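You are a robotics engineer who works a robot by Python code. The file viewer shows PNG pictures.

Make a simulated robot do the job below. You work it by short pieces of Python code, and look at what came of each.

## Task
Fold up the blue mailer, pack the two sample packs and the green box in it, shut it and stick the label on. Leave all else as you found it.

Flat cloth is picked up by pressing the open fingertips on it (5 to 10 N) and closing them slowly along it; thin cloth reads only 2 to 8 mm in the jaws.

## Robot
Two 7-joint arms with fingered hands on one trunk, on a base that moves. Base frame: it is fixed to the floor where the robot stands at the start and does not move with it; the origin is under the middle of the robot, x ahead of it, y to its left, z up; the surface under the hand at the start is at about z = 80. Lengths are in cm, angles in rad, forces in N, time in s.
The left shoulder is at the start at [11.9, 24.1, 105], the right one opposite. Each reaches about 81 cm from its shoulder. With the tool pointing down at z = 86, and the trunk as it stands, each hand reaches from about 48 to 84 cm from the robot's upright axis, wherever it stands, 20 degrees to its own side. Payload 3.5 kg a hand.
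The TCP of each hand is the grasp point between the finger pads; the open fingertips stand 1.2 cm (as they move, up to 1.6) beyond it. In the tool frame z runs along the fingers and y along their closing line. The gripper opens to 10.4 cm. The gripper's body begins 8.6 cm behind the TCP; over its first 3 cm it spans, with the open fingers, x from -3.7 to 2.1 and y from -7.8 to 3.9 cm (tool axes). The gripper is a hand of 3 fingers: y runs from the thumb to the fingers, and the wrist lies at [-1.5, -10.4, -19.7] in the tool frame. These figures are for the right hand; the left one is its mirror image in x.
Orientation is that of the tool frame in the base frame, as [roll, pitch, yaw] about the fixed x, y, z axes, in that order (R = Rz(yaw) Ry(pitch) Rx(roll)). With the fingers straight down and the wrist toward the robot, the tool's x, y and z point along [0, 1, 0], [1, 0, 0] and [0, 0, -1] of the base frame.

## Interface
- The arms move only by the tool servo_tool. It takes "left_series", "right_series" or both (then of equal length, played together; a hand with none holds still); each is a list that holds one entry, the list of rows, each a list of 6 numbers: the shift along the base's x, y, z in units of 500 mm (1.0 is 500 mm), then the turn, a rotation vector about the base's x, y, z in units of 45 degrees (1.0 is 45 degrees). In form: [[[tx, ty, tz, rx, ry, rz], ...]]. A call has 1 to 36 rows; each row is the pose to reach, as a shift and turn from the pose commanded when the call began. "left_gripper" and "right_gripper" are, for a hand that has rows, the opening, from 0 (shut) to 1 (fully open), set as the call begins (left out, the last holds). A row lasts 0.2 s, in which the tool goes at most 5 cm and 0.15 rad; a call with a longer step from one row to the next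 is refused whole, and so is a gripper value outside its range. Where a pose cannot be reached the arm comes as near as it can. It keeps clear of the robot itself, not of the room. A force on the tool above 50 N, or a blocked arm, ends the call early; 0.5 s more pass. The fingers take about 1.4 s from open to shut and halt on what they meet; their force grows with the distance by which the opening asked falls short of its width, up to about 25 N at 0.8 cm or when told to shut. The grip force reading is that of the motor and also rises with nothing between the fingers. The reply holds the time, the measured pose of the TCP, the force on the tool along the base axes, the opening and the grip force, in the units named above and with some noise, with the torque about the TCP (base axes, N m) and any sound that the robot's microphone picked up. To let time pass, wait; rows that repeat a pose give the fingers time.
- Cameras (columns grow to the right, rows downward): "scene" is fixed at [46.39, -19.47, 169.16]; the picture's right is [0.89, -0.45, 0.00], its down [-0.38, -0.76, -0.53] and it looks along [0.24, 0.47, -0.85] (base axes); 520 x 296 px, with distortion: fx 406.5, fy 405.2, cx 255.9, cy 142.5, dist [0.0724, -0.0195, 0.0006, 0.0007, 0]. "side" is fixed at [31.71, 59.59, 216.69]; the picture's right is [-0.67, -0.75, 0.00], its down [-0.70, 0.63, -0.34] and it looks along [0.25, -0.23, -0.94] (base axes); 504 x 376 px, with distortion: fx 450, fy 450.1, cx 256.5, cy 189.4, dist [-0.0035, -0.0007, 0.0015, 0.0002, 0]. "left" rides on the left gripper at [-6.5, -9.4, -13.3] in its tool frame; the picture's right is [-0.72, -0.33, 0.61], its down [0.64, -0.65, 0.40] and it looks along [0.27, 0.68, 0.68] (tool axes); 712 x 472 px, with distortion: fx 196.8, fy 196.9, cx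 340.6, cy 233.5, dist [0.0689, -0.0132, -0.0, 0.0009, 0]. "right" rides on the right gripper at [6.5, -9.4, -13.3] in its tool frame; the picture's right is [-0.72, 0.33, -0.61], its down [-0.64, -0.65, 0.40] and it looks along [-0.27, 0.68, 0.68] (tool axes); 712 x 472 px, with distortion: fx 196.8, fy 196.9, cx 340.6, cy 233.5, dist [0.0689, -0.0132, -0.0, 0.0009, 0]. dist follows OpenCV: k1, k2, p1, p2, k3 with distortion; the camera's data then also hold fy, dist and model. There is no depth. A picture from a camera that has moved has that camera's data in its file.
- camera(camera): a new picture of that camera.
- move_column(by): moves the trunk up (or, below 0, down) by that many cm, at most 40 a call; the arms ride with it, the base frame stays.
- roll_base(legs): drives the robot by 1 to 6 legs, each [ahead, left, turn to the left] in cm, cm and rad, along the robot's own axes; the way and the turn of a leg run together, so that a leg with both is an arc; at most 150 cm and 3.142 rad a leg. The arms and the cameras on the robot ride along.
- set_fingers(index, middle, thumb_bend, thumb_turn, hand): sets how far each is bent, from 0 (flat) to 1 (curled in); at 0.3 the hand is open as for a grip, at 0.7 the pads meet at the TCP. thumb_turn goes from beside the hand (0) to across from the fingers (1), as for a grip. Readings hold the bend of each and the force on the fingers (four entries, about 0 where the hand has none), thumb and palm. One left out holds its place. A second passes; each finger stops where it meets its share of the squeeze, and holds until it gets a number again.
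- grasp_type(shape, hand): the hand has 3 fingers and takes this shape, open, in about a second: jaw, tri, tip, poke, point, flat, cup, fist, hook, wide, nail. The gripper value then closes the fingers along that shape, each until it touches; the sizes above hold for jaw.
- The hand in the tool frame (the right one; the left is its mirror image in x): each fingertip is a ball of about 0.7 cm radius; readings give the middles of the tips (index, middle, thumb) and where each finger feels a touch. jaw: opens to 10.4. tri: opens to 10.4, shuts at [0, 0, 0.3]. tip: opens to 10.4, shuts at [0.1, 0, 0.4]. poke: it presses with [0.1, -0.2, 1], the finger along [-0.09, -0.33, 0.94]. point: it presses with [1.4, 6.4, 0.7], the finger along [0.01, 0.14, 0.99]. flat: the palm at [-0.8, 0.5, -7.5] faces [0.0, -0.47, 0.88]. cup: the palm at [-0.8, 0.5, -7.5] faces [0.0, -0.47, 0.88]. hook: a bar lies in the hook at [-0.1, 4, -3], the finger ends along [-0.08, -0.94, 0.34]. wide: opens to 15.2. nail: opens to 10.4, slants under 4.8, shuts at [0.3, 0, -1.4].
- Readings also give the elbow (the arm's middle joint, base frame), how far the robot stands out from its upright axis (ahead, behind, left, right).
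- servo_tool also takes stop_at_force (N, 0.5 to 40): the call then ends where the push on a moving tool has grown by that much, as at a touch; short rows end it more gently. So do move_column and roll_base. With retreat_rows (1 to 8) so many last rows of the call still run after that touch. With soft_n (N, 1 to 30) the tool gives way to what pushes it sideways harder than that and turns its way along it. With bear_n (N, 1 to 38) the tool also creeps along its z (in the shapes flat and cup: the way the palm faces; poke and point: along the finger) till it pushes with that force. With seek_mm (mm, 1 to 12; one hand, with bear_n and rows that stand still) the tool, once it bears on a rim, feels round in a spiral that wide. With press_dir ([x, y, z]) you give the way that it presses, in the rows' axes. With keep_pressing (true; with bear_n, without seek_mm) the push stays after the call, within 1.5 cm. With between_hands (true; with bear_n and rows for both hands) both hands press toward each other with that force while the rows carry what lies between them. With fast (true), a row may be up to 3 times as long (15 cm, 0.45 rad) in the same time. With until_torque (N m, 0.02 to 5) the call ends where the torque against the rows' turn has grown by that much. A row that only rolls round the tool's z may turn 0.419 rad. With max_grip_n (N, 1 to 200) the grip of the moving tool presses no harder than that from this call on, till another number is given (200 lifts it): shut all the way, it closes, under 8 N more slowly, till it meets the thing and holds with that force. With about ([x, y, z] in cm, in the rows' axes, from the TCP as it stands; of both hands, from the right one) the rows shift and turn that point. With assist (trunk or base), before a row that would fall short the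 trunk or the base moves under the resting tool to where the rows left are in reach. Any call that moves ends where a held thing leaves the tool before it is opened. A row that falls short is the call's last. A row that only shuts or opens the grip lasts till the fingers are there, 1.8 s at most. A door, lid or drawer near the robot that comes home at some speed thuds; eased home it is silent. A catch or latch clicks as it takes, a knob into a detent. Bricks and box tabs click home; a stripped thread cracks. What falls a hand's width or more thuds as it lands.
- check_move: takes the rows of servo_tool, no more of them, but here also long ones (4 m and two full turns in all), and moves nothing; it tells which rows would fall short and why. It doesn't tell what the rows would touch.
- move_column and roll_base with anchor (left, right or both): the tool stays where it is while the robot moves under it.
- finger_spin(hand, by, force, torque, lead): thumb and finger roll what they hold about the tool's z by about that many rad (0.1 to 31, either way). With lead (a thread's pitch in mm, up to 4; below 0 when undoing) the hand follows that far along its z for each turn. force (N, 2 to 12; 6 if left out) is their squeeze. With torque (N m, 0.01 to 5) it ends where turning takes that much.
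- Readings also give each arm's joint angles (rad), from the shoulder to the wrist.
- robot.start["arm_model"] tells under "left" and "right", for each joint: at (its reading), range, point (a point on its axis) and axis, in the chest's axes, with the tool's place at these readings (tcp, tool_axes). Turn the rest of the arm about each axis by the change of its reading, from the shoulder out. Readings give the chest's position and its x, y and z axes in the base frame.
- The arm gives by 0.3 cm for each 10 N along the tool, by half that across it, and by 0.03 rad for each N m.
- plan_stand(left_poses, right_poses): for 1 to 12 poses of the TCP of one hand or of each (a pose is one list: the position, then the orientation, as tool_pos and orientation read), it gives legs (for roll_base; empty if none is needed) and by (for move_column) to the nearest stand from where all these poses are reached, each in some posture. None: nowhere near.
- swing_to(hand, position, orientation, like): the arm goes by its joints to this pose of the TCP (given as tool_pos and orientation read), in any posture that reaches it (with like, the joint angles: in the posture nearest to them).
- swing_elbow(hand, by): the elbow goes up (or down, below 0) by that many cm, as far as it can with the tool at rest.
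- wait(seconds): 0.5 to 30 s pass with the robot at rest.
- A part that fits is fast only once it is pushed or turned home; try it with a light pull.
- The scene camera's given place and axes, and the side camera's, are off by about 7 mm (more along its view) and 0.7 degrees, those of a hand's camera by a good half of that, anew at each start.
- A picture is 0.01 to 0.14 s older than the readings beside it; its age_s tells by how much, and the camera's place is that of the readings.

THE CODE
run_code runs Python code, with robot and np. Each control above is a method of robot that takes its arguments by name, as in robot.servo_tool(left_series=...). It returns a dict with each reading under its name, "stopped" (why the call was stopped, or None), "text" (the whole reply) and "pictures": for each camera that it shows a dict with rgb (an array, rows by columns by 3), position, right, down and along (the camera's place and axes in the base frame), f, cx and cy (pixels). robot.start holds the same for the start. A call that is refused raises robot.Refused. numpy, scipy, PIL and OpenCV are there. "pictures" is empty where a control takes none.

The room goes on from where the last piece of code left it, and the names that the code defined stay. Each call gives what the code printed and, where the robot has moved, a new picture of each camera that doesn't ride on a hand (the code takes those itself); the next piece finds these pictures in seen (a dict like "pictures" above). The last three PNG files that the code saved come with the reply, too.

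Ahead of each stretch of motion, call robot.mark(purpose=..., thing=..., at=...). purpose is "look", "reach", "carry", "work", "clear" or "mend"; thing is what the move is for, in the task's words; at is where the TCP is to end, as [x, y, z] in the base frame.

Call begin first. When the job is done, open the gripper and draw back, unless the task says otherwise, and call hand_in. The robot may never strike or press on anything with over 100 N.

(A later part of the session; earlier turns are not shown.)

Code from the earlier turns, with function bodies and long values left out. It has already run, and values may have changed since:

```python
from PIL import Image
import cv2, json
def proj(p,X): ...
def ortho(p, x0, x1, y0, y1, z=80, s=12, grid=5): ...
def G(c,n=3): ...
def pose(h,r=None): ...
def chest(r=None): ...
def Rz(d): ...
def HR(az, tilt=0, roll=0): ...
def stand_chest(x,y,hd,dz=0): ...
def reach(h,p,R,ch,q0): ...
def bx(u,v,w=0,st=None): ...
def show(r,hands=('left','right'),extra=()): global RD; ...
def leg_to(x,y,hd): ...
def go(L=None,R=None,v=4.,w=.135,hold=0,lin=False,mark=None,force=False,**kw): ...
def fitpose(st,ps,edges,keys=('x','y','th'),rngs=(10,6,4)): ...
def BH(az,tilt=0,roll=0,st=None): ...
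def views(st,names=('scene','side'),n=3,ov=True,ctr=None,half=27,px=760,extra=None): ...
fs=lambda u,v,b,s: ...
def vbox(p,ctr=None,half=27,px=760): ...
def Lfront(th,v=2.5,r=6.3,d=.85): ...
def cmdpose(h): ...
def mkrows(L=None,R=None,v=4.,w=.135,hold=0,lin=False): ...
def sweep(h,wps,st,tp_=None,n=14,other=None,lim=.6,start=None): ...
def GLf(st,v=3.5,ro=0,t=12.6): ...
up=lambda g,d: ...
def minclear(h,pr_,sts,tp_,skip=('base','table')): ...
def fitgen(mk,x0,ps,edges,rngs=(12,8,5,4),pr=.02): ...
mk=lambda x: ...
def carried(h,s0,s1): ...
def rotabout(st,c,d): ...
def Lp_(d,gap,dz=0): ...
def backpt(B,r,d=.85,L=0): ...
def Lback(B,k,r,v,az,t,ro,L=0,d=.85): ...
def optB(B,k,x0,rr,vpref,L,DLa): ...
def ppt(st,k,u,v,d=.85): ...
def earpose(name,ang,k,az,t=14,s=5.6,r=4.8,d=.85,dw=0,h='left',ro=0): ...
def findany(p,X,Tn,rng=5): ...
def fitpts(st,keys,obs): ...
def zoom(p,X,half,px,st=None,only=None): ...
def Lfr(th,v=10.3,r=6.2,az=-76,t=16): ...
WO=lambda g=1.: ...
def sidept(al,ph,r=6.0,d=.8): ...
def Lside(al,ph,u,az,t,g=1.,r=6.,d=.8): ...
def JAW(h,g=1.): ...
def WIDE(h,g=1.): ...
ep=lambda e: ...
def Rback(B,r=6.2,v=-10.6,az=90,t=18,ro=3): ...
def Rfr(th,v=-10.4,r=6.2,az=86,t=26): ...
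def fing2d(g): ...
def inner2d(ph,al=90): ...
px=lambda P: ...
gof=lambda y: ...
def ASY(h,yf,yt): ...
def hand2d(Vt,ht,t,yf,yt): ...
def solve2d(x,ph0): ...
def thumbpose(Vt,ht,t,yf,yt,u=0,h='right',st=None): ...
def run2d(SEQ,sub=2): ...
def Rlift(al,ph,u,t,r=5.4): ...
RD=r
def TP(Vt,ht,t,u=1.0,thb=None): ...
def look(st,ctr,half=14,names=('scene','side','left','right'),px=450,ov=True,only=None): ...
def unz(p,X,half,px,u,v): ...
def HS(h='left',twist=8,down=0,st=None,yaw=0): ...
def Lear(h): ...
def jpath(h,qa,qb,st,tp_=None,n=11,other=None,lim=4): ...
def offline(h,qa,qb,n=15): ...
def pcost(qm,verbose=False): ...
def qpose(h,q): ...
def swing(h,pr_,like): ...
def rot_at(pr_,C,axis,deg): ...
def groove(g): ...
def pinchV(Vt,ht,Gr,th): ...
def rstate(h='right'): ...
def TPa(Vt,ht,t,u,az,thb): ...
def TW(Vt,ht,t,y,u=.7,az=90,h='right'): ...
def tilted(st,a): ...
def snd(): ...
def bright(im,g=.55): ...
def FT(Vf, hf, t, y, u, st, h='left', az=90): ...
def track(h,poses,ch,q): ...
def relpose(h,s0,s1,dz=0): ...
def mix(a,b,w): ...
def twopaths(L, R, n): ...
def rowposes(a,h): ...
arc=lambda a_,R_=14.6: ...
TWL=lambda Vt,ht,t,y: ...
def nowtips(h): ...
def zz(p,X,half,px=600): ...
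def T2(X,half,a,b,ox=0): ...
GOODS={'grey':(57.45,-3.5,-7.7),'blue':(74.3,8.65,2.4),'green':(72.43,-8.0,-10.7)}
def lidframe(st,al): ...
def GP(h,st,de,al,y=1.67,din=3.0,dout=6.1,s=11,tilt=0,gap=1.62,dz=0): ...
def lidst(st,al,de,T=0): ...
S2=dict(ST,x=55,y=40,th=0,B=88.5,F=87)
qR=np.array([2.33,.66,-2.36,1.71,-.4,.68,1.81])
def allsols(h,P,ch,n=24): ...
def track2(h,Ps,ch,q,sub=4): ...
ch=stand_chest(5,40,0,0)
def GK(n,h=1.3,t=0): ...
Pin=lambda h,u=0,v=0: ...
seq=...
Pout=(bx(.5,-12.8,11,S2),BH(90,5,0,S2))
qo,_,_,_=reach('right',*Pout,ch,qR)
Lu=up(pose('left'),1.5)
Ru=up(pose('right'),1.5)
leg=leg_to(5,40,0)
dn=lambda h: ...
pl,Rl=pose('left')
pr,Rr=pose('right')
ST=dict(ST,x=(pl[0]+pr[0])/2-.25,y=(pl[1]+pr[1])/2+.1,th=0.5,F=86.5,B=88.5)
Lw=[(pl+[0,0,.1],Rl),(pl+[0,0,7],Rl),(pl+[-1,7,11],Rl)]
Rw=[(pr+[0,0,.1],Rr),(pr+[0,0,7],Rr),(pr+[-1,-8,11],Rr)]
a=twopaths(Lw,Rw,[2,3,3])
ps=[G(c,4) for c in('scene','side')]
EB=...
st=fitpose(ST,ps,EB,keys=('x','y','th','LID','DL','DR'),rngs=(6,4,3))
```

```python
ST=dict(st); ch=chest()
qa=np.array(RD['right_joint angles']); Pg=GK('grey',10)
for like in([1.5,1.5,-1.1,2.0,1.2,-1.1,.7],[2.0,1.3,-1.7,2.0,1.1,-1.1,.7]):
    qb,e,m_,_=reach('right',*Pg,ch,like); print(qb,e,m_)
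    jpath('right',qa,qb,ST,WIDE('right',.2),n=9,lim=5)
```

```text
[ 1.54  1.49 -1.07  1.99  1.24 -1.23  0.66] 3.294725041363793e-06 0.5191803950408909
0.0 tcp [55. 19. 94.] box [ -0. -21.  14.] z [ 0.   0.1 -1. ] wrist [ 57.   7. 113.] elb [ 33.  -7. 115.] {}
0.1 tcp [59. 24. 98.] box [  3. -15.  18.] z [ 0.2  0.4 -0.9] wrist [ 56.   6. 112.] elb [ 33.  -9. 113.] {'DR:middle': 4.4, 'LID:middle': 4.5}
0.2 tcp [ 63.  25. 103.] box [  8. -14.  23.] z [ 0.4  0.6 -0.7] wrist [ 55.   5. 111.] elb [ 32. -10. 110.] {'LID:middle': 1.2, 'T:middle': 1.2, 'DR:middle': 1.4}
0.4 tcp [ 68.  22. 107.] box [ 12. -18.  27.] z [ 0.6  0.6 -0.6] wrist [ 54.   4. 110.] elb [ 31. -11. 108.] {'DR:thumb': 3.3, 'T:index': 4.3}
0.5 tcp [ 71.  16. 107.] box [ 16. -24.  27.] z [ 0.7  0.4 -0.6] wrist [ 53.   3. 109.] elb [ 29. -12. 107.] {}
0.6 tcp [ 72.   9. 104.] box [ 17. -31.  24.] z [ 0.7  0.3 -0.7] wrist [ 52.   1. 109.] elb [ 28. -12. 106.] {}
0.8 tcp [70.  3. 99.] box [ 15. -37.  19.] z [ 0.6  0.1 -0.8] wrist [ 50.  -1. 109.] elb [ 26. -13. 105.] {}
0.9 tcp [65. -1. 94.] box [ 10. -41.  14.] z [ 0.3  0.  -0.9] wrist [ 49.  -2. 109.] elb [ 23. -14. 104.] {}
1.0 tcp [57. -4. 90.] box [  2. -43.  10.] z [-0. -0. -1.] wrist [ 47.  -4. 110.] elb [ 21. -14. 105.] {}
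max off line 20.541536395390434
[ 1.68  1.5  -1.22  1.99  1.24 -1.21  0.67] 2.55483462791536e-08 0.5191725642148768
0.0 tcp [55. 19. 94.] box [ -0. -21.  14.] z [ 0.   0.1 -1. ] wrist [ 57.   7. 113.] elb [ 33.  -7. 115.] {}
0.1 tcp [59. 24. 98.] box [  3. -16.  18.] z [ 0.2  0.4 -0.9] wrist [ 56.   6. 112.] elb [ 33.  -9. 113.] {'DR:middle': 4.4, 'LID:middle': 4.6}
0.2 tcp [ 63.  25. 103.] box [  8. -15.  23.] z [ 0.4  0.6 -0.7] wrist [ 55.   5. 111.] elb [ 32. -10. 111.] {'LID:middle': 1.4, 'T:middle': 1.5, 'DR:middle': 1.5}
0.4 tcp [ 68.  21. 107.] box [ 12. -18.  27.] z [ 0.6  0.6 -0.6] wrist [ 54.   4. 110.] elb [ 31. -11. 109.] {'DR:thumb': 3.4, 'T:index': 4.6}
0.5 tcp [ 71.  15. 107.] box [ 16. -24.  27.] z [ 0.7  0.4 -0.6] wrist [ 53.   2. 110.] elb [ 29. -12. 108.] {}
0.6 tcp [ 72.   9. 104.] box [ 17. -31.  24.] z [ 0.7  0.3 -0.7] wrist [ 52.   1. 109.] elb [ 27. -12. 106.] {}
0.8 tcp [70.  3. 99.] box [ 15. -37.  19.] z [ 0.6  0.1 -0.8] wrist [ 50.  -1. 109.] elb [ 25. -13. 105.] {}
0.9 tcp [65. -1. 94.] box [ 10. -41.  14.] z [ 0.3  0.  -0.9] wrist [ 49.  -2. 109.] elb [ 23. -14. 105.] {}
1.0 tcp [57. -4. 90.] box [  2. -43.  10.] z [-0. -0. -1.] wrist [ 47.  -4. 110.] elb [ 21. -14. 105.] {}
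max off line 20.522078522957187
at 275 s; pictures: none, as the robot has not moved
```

```python
for via in [((58,6,95),65,20),((61,5,96),55,30),((63,3,96),45,35),((60,3,94),60,25)]:
    Pv=(np.array(via[0],float),HR(via[1],via[2])); o,Q=track2('right',[pose('right'),Pv],ch,qa,sub=8); qv=reach('right',*Pv,ch,Q[-1])[0]
    qb,e,m_,_=reach('right',*Pg,ch,[1.6,1.5,-1.15,2.0,1.2,-1.1,.7]); print(via,o,qv.round(2),np.round(offline('right',qv,qb),1))
```

```text
((58, 6, 95), 65, 20) ['0.74(j6)', '0.75(j6)'] [ 1.77  1.37 -1.31  1.62 -0.77  1.14  2.13] [20.  0.]
((61, 5, 96), 55, 30) ['0.74(j6)', '0.77(j6)'] [ 1.68  1.42 -1.27  1.61 -0.65  0.92  2.08] [16.8  0. ]
((63, 3, 96), 45, 35) ['0.74(j6)', '0.77(j7)'] [ 1.61  1.47 -1.26  1.65 -0.6   0.72  2.07] [14.2  0. ]
((60, 3, 94), 60, 25) ['0.74(j6)', '0.76(j6)'] [ 1.68  1.39 -1.28  1.51 -0.68  1.09  2.01] [18.8  0. ]
at 275 s; pictures: none, as the robot has not moved
```

```python
Pv=(np.array([62.5,4.5,96.]),HR(45,34))
go(R=[Pv],right_gripper=.8,mark=('reach','grey sample pack',GK('grey')[0]))
swing('right',Pg,[1.6,1.5,-1.15,2.0,1.2,-1.15,.7])
pc=G('right',3)
def rectpts(n,L,Wd,z): x,y,a_=GOODS[n]; return np.array([[x,y,z]+Rz(a_)@np.array([i*Wd/2,j*L/2,0]) for i,j in((-1,-1),(-1,1),(1,1),(1,-1))])
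def drawpolys(p,polys,s=2):
    im=cv2.resize(p['rgb'],None,fx=s,fy=s,interpolation=cv2.INTER_CUBIC)
    for Q in polys:
        D=np.vstack([np.linspace(Q[i],Q[(i+1)%len(Q)],8) for i in range(len(Q))]); uv=(proj(p,D)+.5)*s-.5
        cv2.polylines(im,[np.round(uv*8).astype(np.int32)],True,(255,40,20),1,cv2.LINE_AA,3)
    return im
PL_=[rectpts('grey',17.2,9.2,81.9),rectpts('blue',17.2,9.2,81.9),rectpts('green',3.85,9,81.45)]
Image.fromarray(drawpolys(pc,PL_)).save('a.png')
```

```text
t=277.2 stopped=None
 right p=[62.56, 4.54, 96.0] F=[0.1, 0.3, 0.2] T=[-0.02, 0.02, -0.03] open=12.17 ff=[0.0, 0.0, 0.1, 0.0, 0.0, 0.0] q=[ 2.43  1.46 -2.14  1.72 -0.52  0.64  2.05]
  right joints allow a turn about the tool's z of: [0.175, -5.585]
t=280.0 stopped=None
 left p=[55.09, 59.72, 94.49] F=[-0.7, 0.0, -0.3] T=[0.01, -0.01, -0.01] open=3.01 ff=[0.0, 0.0, 0.0, 0.1, 0.0, 0.1] q=[ 2.36  1.01 -1.96  1.77 -0.71  1.11  2.15]
 right p=[57.41, -3.35, 89.99] F=[0.6, 0.9, 0.3] T=[-0.02, 0.0, -0.01] open=12.18 ff=[0.0, 0.1, 0.0, 0.0, 0.1, 0.0] q=[ 2.1   1.5  -1.65  2.    1.26 -1.19  0.68]
at 280 s; pictures: scene, side, a.png
```

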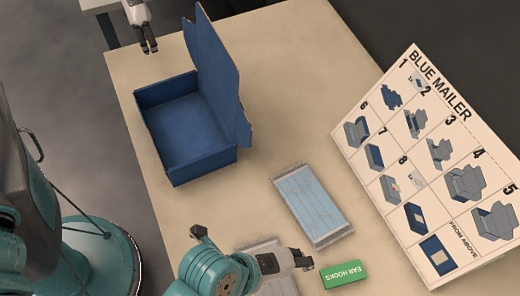

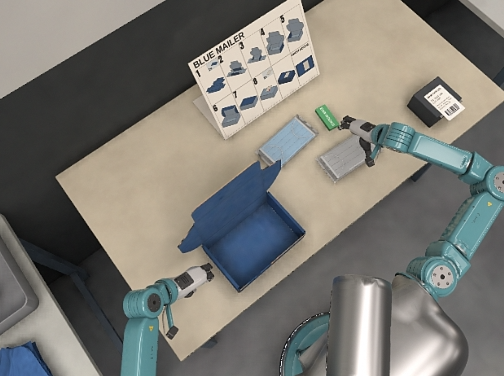

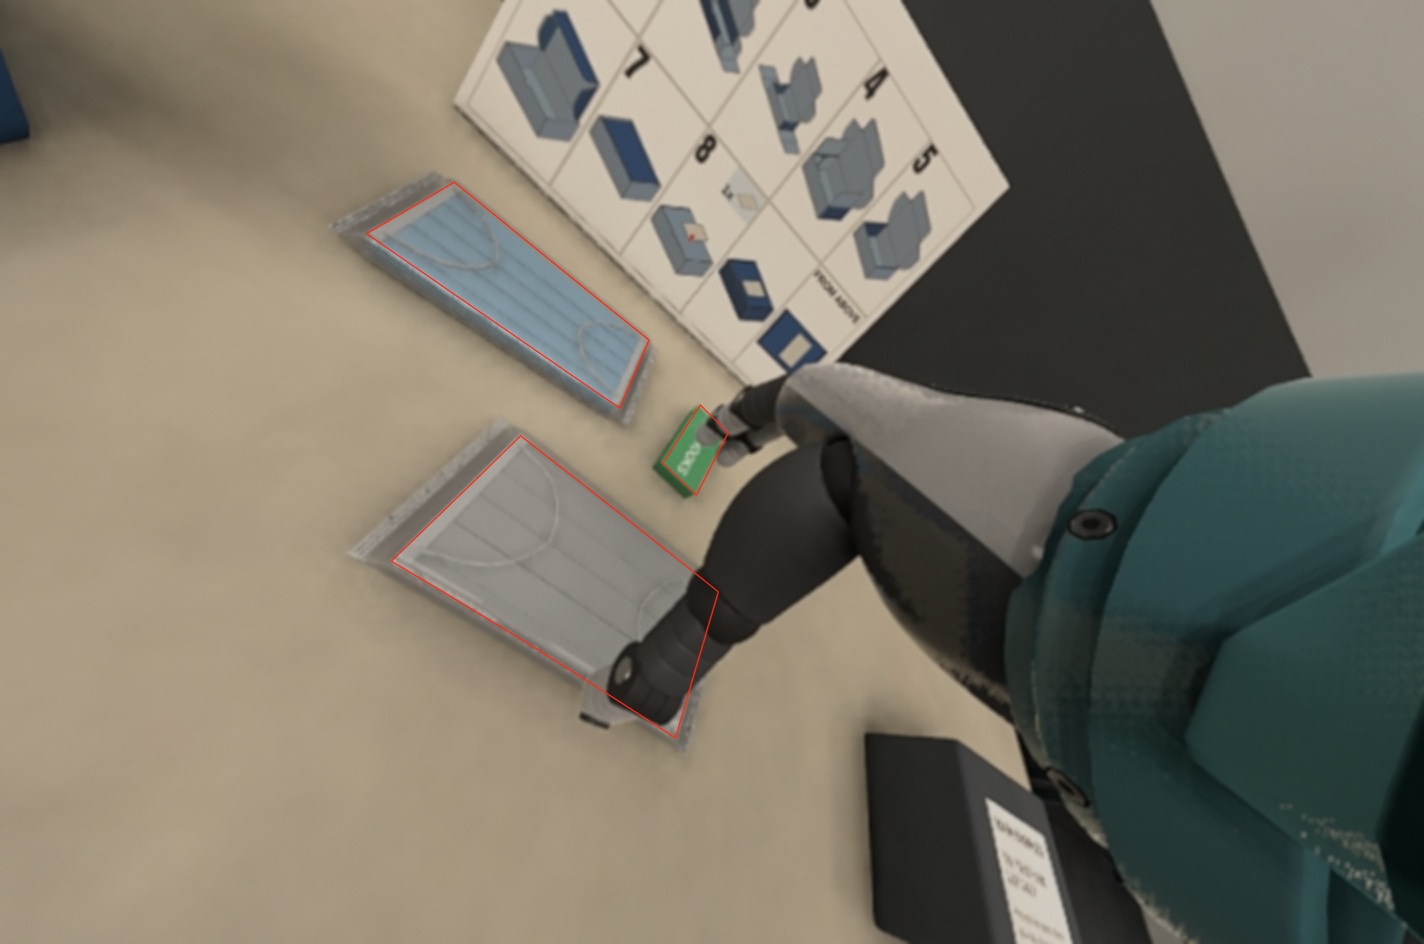

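```python
RG1=pc
go(R=[GK('grey',1.4)],v=3)
show(robot.servo_tool(right_series=[[[0]*6]],right_gripper=0.,max_grip_n=10),('right',)); print(RD['right_fingertips'],RD['right_gripper_force'])
```

```text
t=282.1 stopped=None
 right p=[57.52, -3.63, 81.49] F=[0.7, 2.0, 0.9] T=[-0.02, 0.02, 0.0] open=12.18 ff=[0.0, 0.1, 0.0, 0.1, 0.0, 0.0] q=[ 1.91  1.51 -1.74  2.    1.08 -0.96  0.78]
  right joints allow a turn about the tool's z of: [2.443, -3.316]
t=283.6 stopped=None
 right p=[57.52, -3.63, 81.49] F=[-0.2, 0.3, 0.7] T=[-0.03, -0.01, 0.01] open=8.31 ff=[0.1, 0.0, 0.1, 0.0, 0.0, 0.1] q=[ 1.91  1.51 -1.74  2.    1.08 -0.96  0.78]
  left_mean force: [0.17, 0.12, 0.01]
  right_mean force: [0.23, -0.08, 0.31]
  right joints allow a turn about the tool's z of: [2.443, -3.316]
[[0.57, 4.98, 0.4], [-1.11, 4.81, 0.31], [0.14, -5.35, 0.16]] 0.0
at 284 s; pictures: scene, side
```

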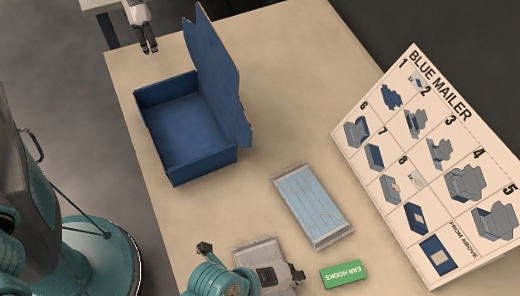

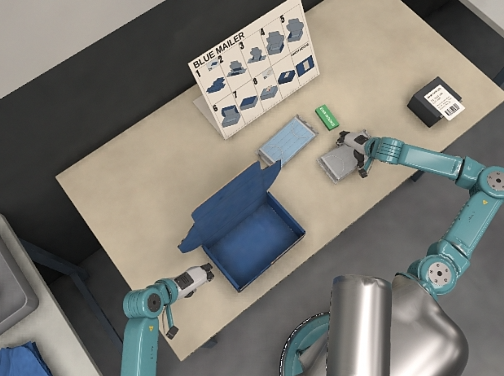

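```python
print(nowtips('right'))
pc=G('right',3); Image.fromarray(drawpolys(pc,PL_[:1])[300:944,200:1000]).save('a.png')
Image.fromarray(np.hstack([zz(G('scene'),(57.5,-3.5,82),14),zz(G('side'),(57.5,-3.5,82),14)])).save('b.png')
```

```text
[[ 0.55  3.24  0.57]
 [-0.97  3.13  0.48]
 [ 0.11 -4.87  0.31]]
at 285 s; pictures: scene, side, a.png, b.png
```

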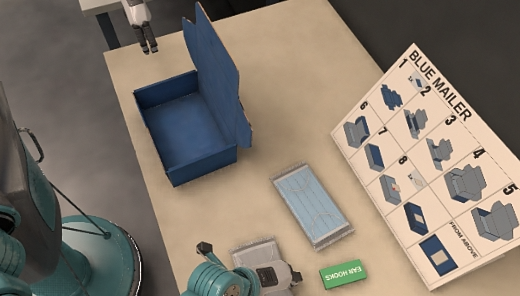

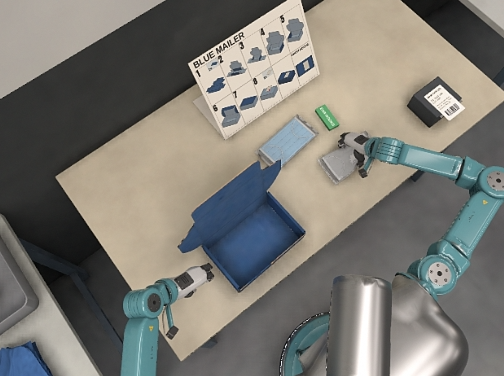

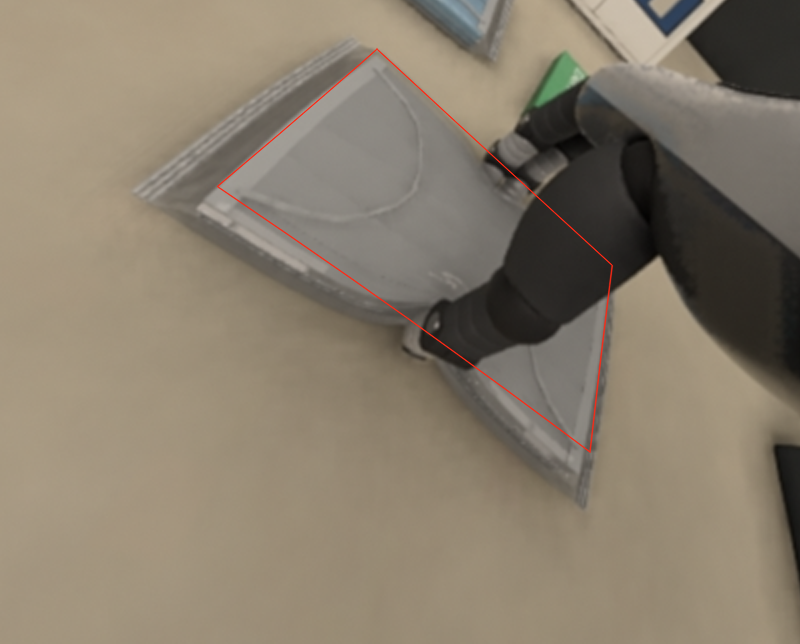

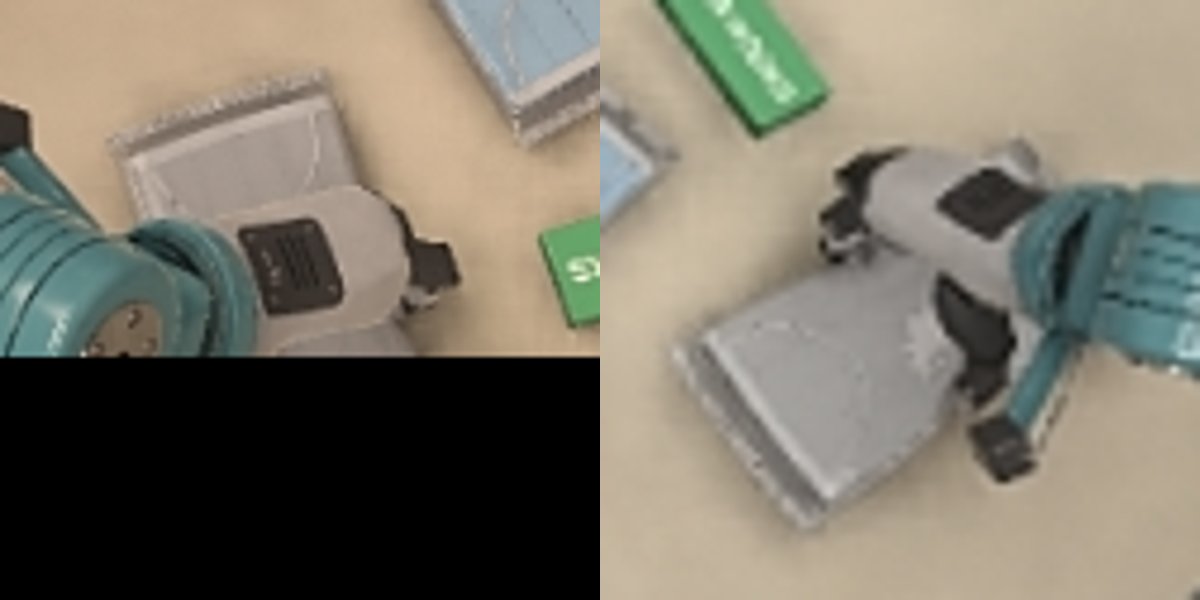

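```python
PinB=lambda h,u=.8,v=0,az=0:(bx(u,v,h,ST),BH(az,0,0,ST))
Wp=[(np.array([57.4,-3.2,86.]),HR(-7.7)),(np.array([56.5,8,92.5]),HR(-5)),PinB(13.5,.3,-12),PinB(12.5)]
sweep('right',Wp,ST,nowtips('right'),other=pose('left'),lim=1.5)
go(R=Wp,v=3.5,mark=('carry','grey sample pack',PinB(1.6)[0])); print(RD['right_fingertips'])
look(ST,bx(0,0,8),half=18,only=['base','F','SL','SR'])
```

```text
sweep right {}
t=289.1 stopped=None
 right p=[57.4, 39.52, 92.68] F=[-0.3, 0.7, 0.7] T=[-0.01, -0.01, -0.01] open=0.00 ff=[0.0, 0.0, 0.0, 0.1, 0.0, 0.1] q=[ 2.13  0.27 -1.6   1.9   1.18 -1.57  1.64]
  right joints allow a turn about the tool's z of: [2.094, -2.967]
[[0.6, 0.29, 0.45], [-1.13, 0.29, 0.37], [-0.02, -0.7, 0.29]]
at 289 s; pictures: scene, side, a.png
```

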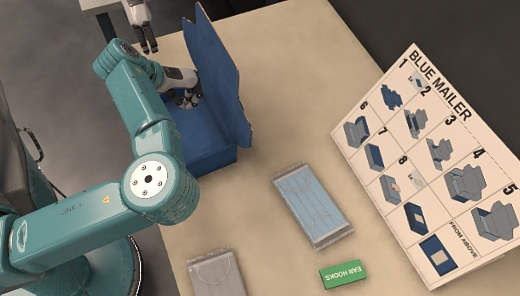

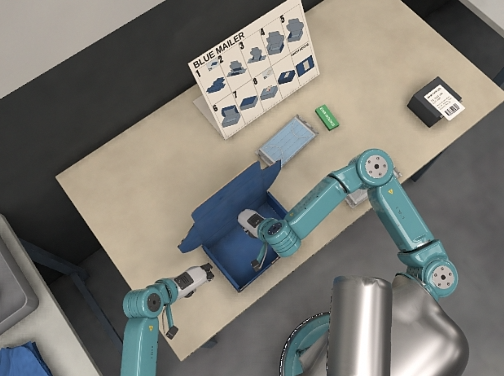

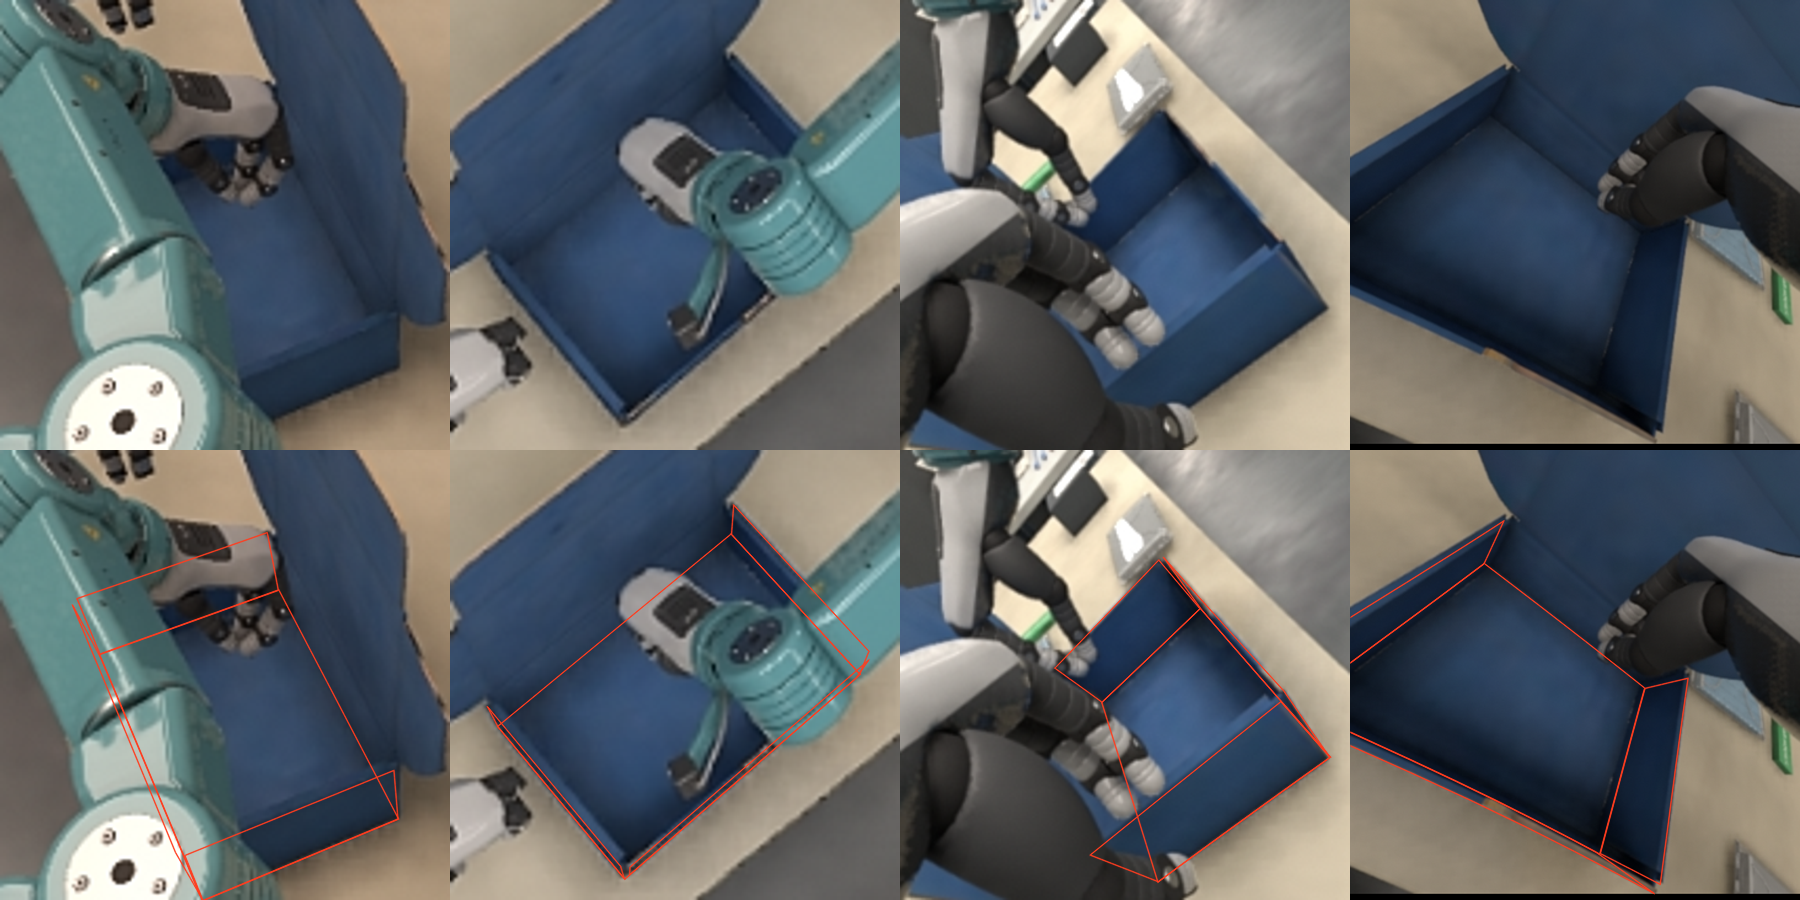

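```python
ps=[G(c,4) for c in('scene','side','left','right')]
Image.fromarray(np.hstack([ortho(p,38,64,-20,14,81.8,s=17,grid=5) for p in (ps[0],ps[1],ps[2])])).save('a.png')
Image.fromarray(np.hstack([zoom(p,np.array([50,-3,81.]),16,600,None) for p in (ps[0],ps[2],ps[3])])).save('b.png')
```

```text
at 289 s; pictures: a.png, b.png
```

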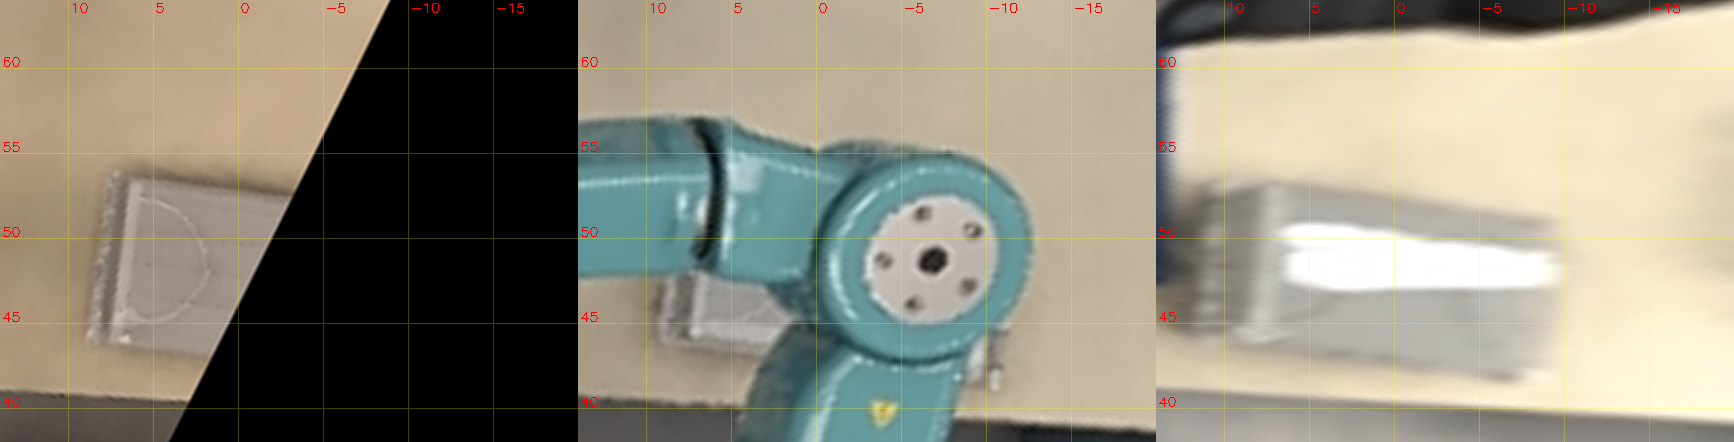

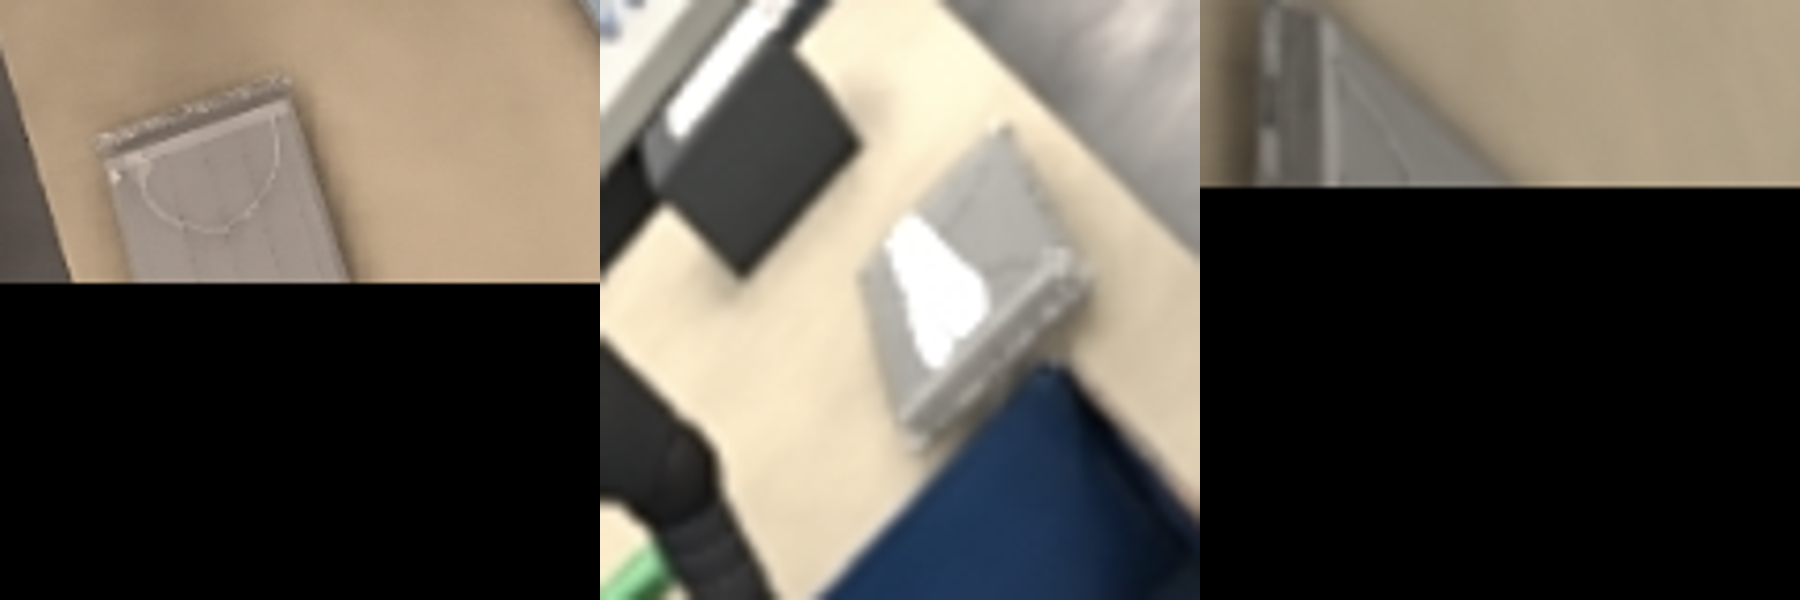

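```python
GOODS['grey']=(47.5,-1.8,-7.5)
Wp=[PinB(13,-1,-13),(np.array([49.5,8,91.]),HR(-6)),GK('grey',5.5)]
sweep('right',Wp,ST,WIDE('right',.74),lim=1.5)
go(R=Wp,right_gripper=.74,max_grip_n=200,mark=('mend','grey sample pack: take it again after it slipped',GK('grey')[0]))
pc=G('right',3); Image.fromarray(drawpolys(pc,[rectpts('grey',17.2,9.2,81.9)])).save('a.png'); print(RD['right_fingertips'])
```

```text
sweep right {'LID:index': (0.8, np.float64(0.08)), 'LID:middle': (0.7, np.float64(0.08))}
t=292.4 stopped=None
 right p=[47.58, -1.79, 85.85] F=[1.2, -0.8, -0.1] T=[0.0, -0.01, -0.01] open=10.96 ff=[0.0, 0.0, 0.0, 0.1, 0.0, 0.0] q=[ 2.02  1.82 -1.66  2.38  1.17 -1.16  0.76]
  right joints allow a turn about the tool's z of: [2.094, -3.665]
[[0.61, 5.86, 0.21], [-1.08, 6.31, 0.21], [0.01, -6.26, -0.08]]
at 292 s; pictures: scene, side, a.png
```

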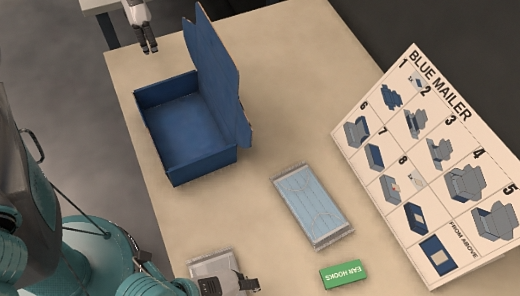

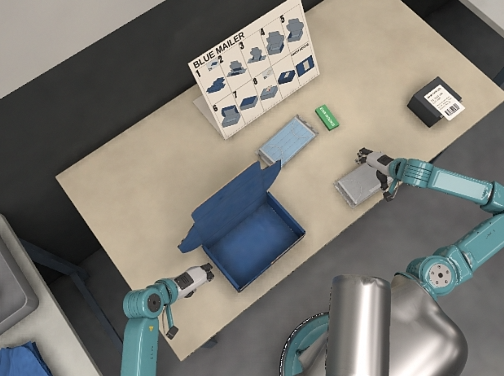

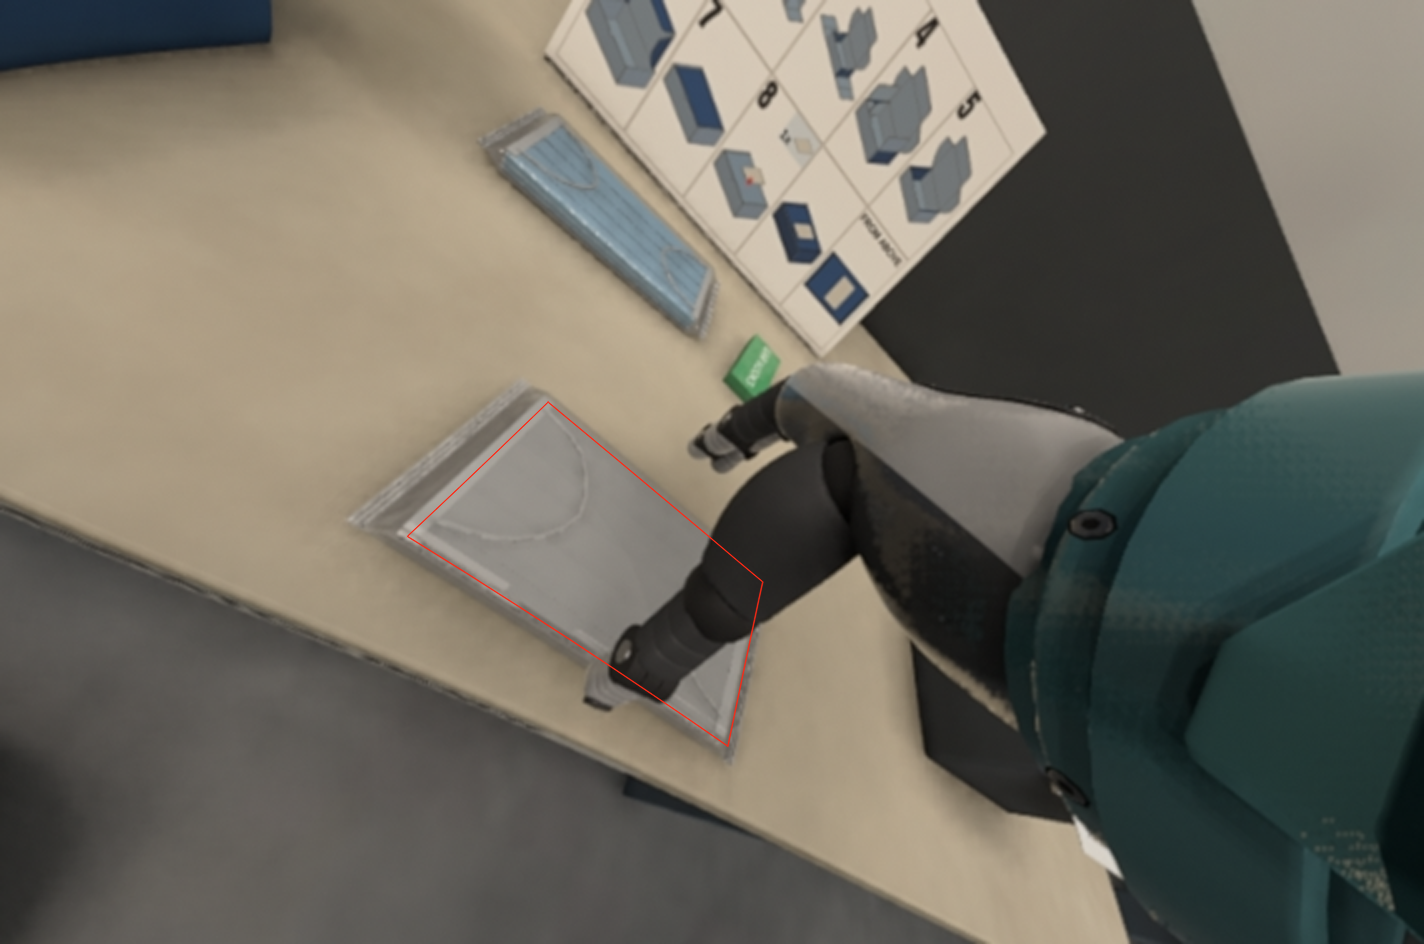

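```python
GOODS['grey']=(47.6,-1.7,-7.5)
go(R=[GK('grey',1.3)],v=1.6,hold=3,bear_n=2,press_dir=[0,0,-1]); print(RD['right_fingertips'])
p,R=cmdpose('right')
go(R=[(p+[0,0,.1],R)],v=.05,hold=4,right_gripper=.545); print(RD['right_fingertips'],nowtips('right'))
pc=G('right',3); Image.fromarray(drawpolys(pc,[rectpts('grey',17.2,9.2,81.9)])[300:944,200:1000]).save('a.png')
```

```text
t=294.3 stopped=None
 right p=[47.61, -1.52, 81.09] F=[0.2, 0.2, -0.1] T=[-0.02, -0.03, 0.01] open=10.99 ff=[0.0, 0.1, 0.1, 0.0, 0.0, 0.0] q=[ 1.92  1.81 -1.78  2.38  0.98 -1.02  0.86]
  left_mean force: [0.5, 0.07, -0.08]
  right_mean force: [-0.11, 0.03, 0.1]
  right joints allow a turn about the tool's z of: [1.92, -3.84]
[[0.56, 5.98, 0.26], [-1.08, 6.31, 0.21], [0.01, -6.26, -0.08]]
t=297.1 stopped=None
 right p=[47.62, -1.45, 81.02] F=[0.4, -0.3, 2.8] T=[0.01, -0.03, 0.0] open=5.85 ff=[0.6, 1.6, 0.1, 0.0, 1.4, 0.1] q=[ 1.93  1.81 -1.78  2.38  0.98 -1.02  0.86]
  left_mean force: [0.06, -0.08, -0.1]
  right_mean force: [0.48, -0.3, 3.61]
  right_touch: [[0.99, 3.78, 1.21], [-0.81, 3.68, 1.18], [0.38, -4.15, 1.17]]
  right joints allow a turn about the tool's z of: [1.92, -3.84]
[[0.6, 3.55, 0.38], [-1.08, 3.73, 0.48], [0.05, -3.67, 0.25]] [[ 0.53  3.54  0.43]
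 [-1.16  3.77  0.44]
 [-0.05 -3.75  0.31]]
at 298 s; pictures: scene, side, a.png
```

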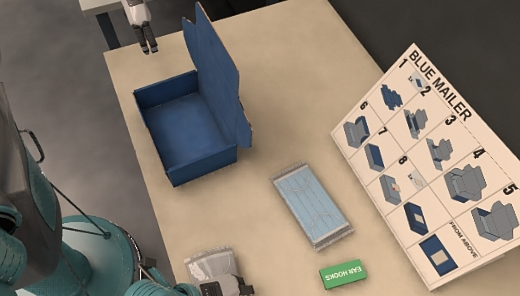

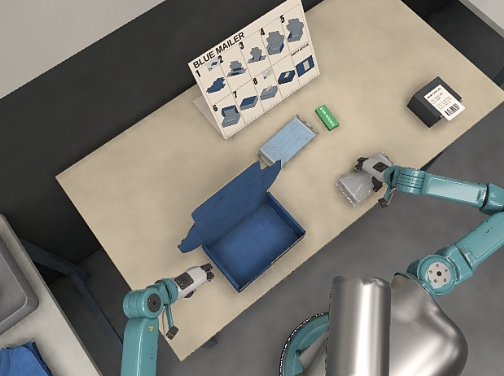

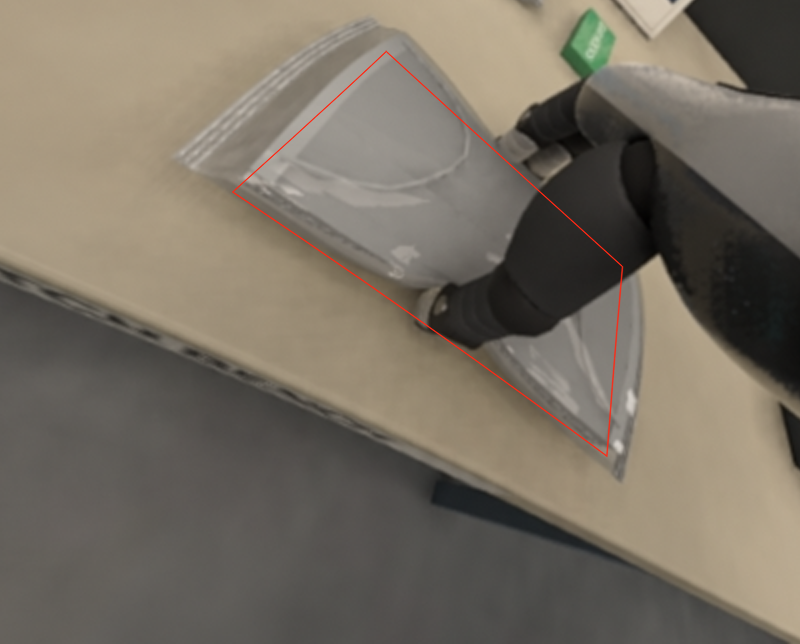

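```python
print(RD['right_gripper_force'],RD['right_bend'],RD['right_shape'])
ps=[G(c,5) for c in('scene','side','left','right')]
X=pose('right')[0]
Image.fromarray(np.vstack([np.hstack([zoom(p,X,12,700,None) for p in ps[:2]]),np.hstack([zoom(ps[2],X,10,700,None),zoom(ps[3],X,8,700,None)])])).save('a.png')
```

```text
0.1 [0.48, 0.47, 0.48, 1.0] wide
at 298 s; pictures: a.png
```

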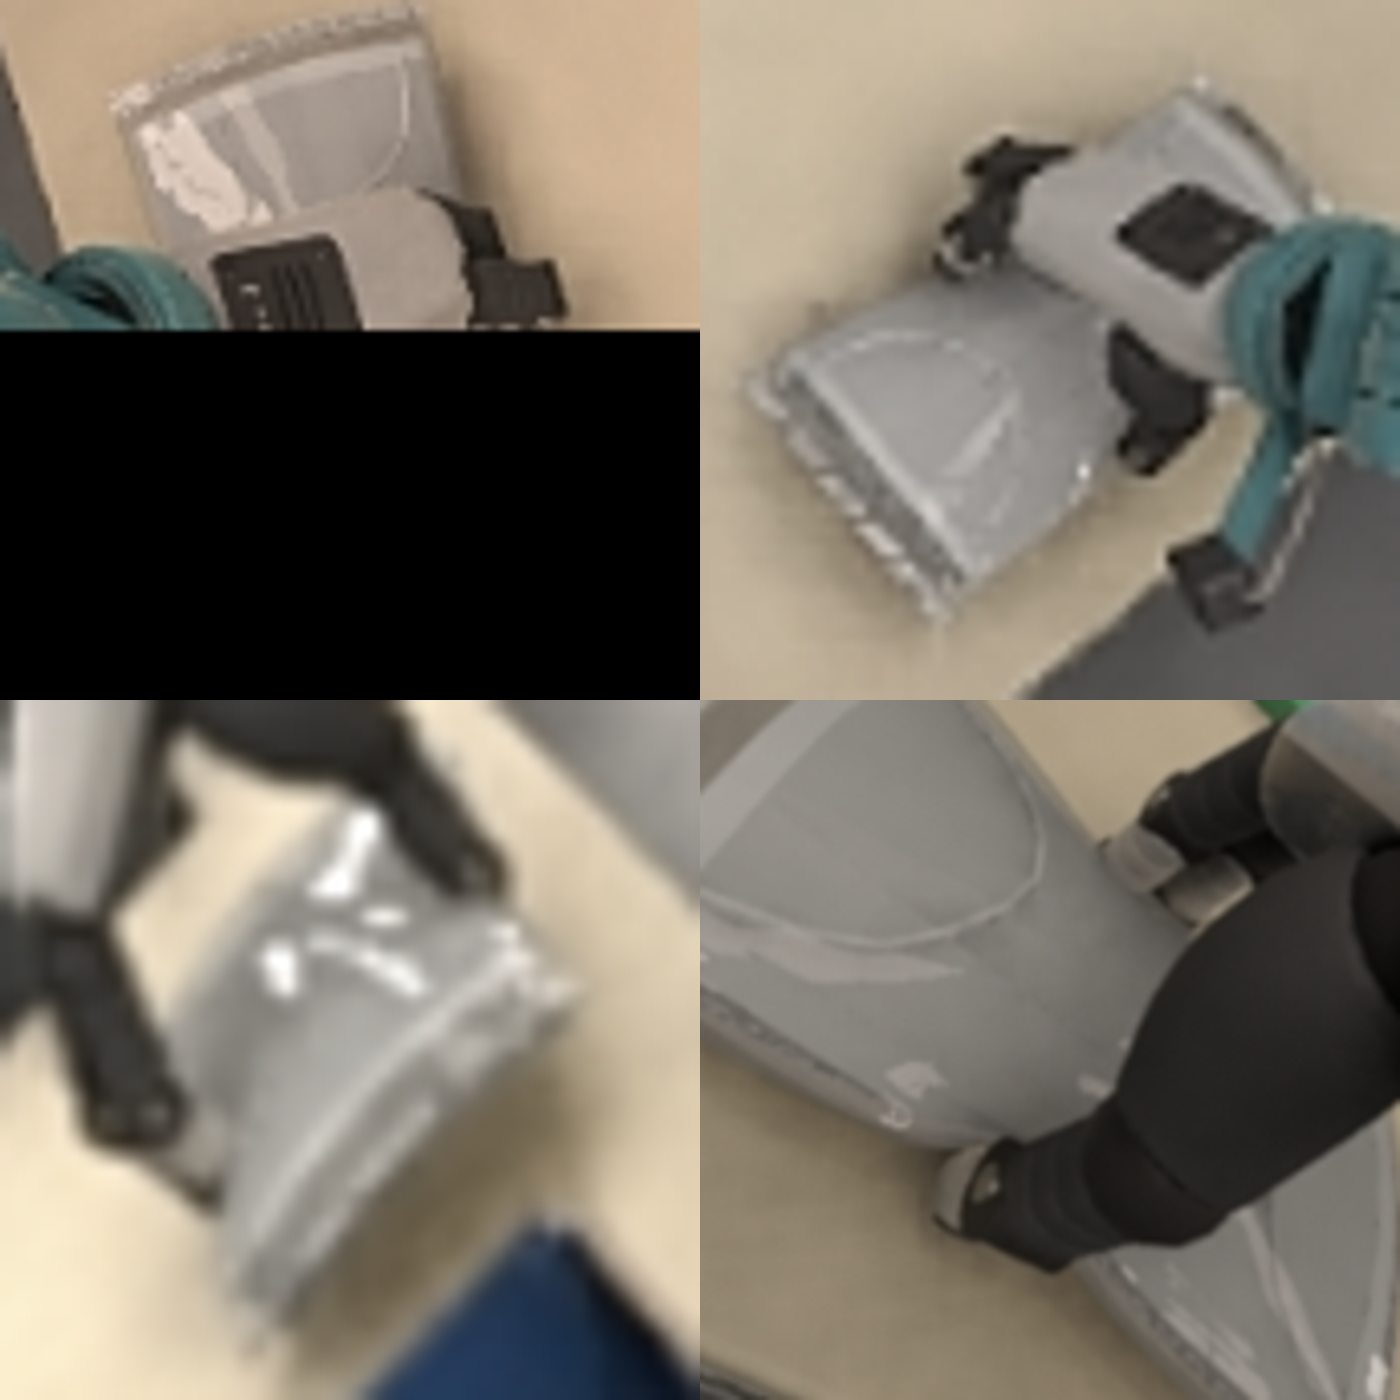

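```python
p,R=cmdpose('right')
go(R=[(p+[.3,0,1.5],R),(p+[3.5,2,4.2],R)],v=1.0,mark=('carry','grey sample pack',PinB(1.6)[0])); print(RD['right_fingertips'],nowtips('right'))
ps=[G(c,3) for c in('scene','side','left','right')]
X=pose('right')[0]
Image.fromarray(np.hstack([zoom(p,X,12,450,None) for p in ps])).save('a.png')
```

```text
t=300.5 stopped=None
 right p=[51.09, 0.65, 85.26] F=[0.0, -0.5, -1.2] T=[0.03, 0.02, -0.02] open=5.98 ff=[0.0, 0.1, 0.0, 0.0, 0.1, 0.1] q=[ 1.97  1.66 -1.65  2.33  1.09 -1.16  0.9 ]
  right joints allow a turn about the tool's z of: [2.094, -3.665]
[[0.6, 3.55, 0.38], [-1.08, 3.73, 0.48], [-0.04, -3.75, 0.28]] [[ 0.44  3.58  0.46]
 [-1.24  3.81  0.46]
 [-0.17 -3.8   0.36]]
at 303 s; pictures: scene, side, a.png
```

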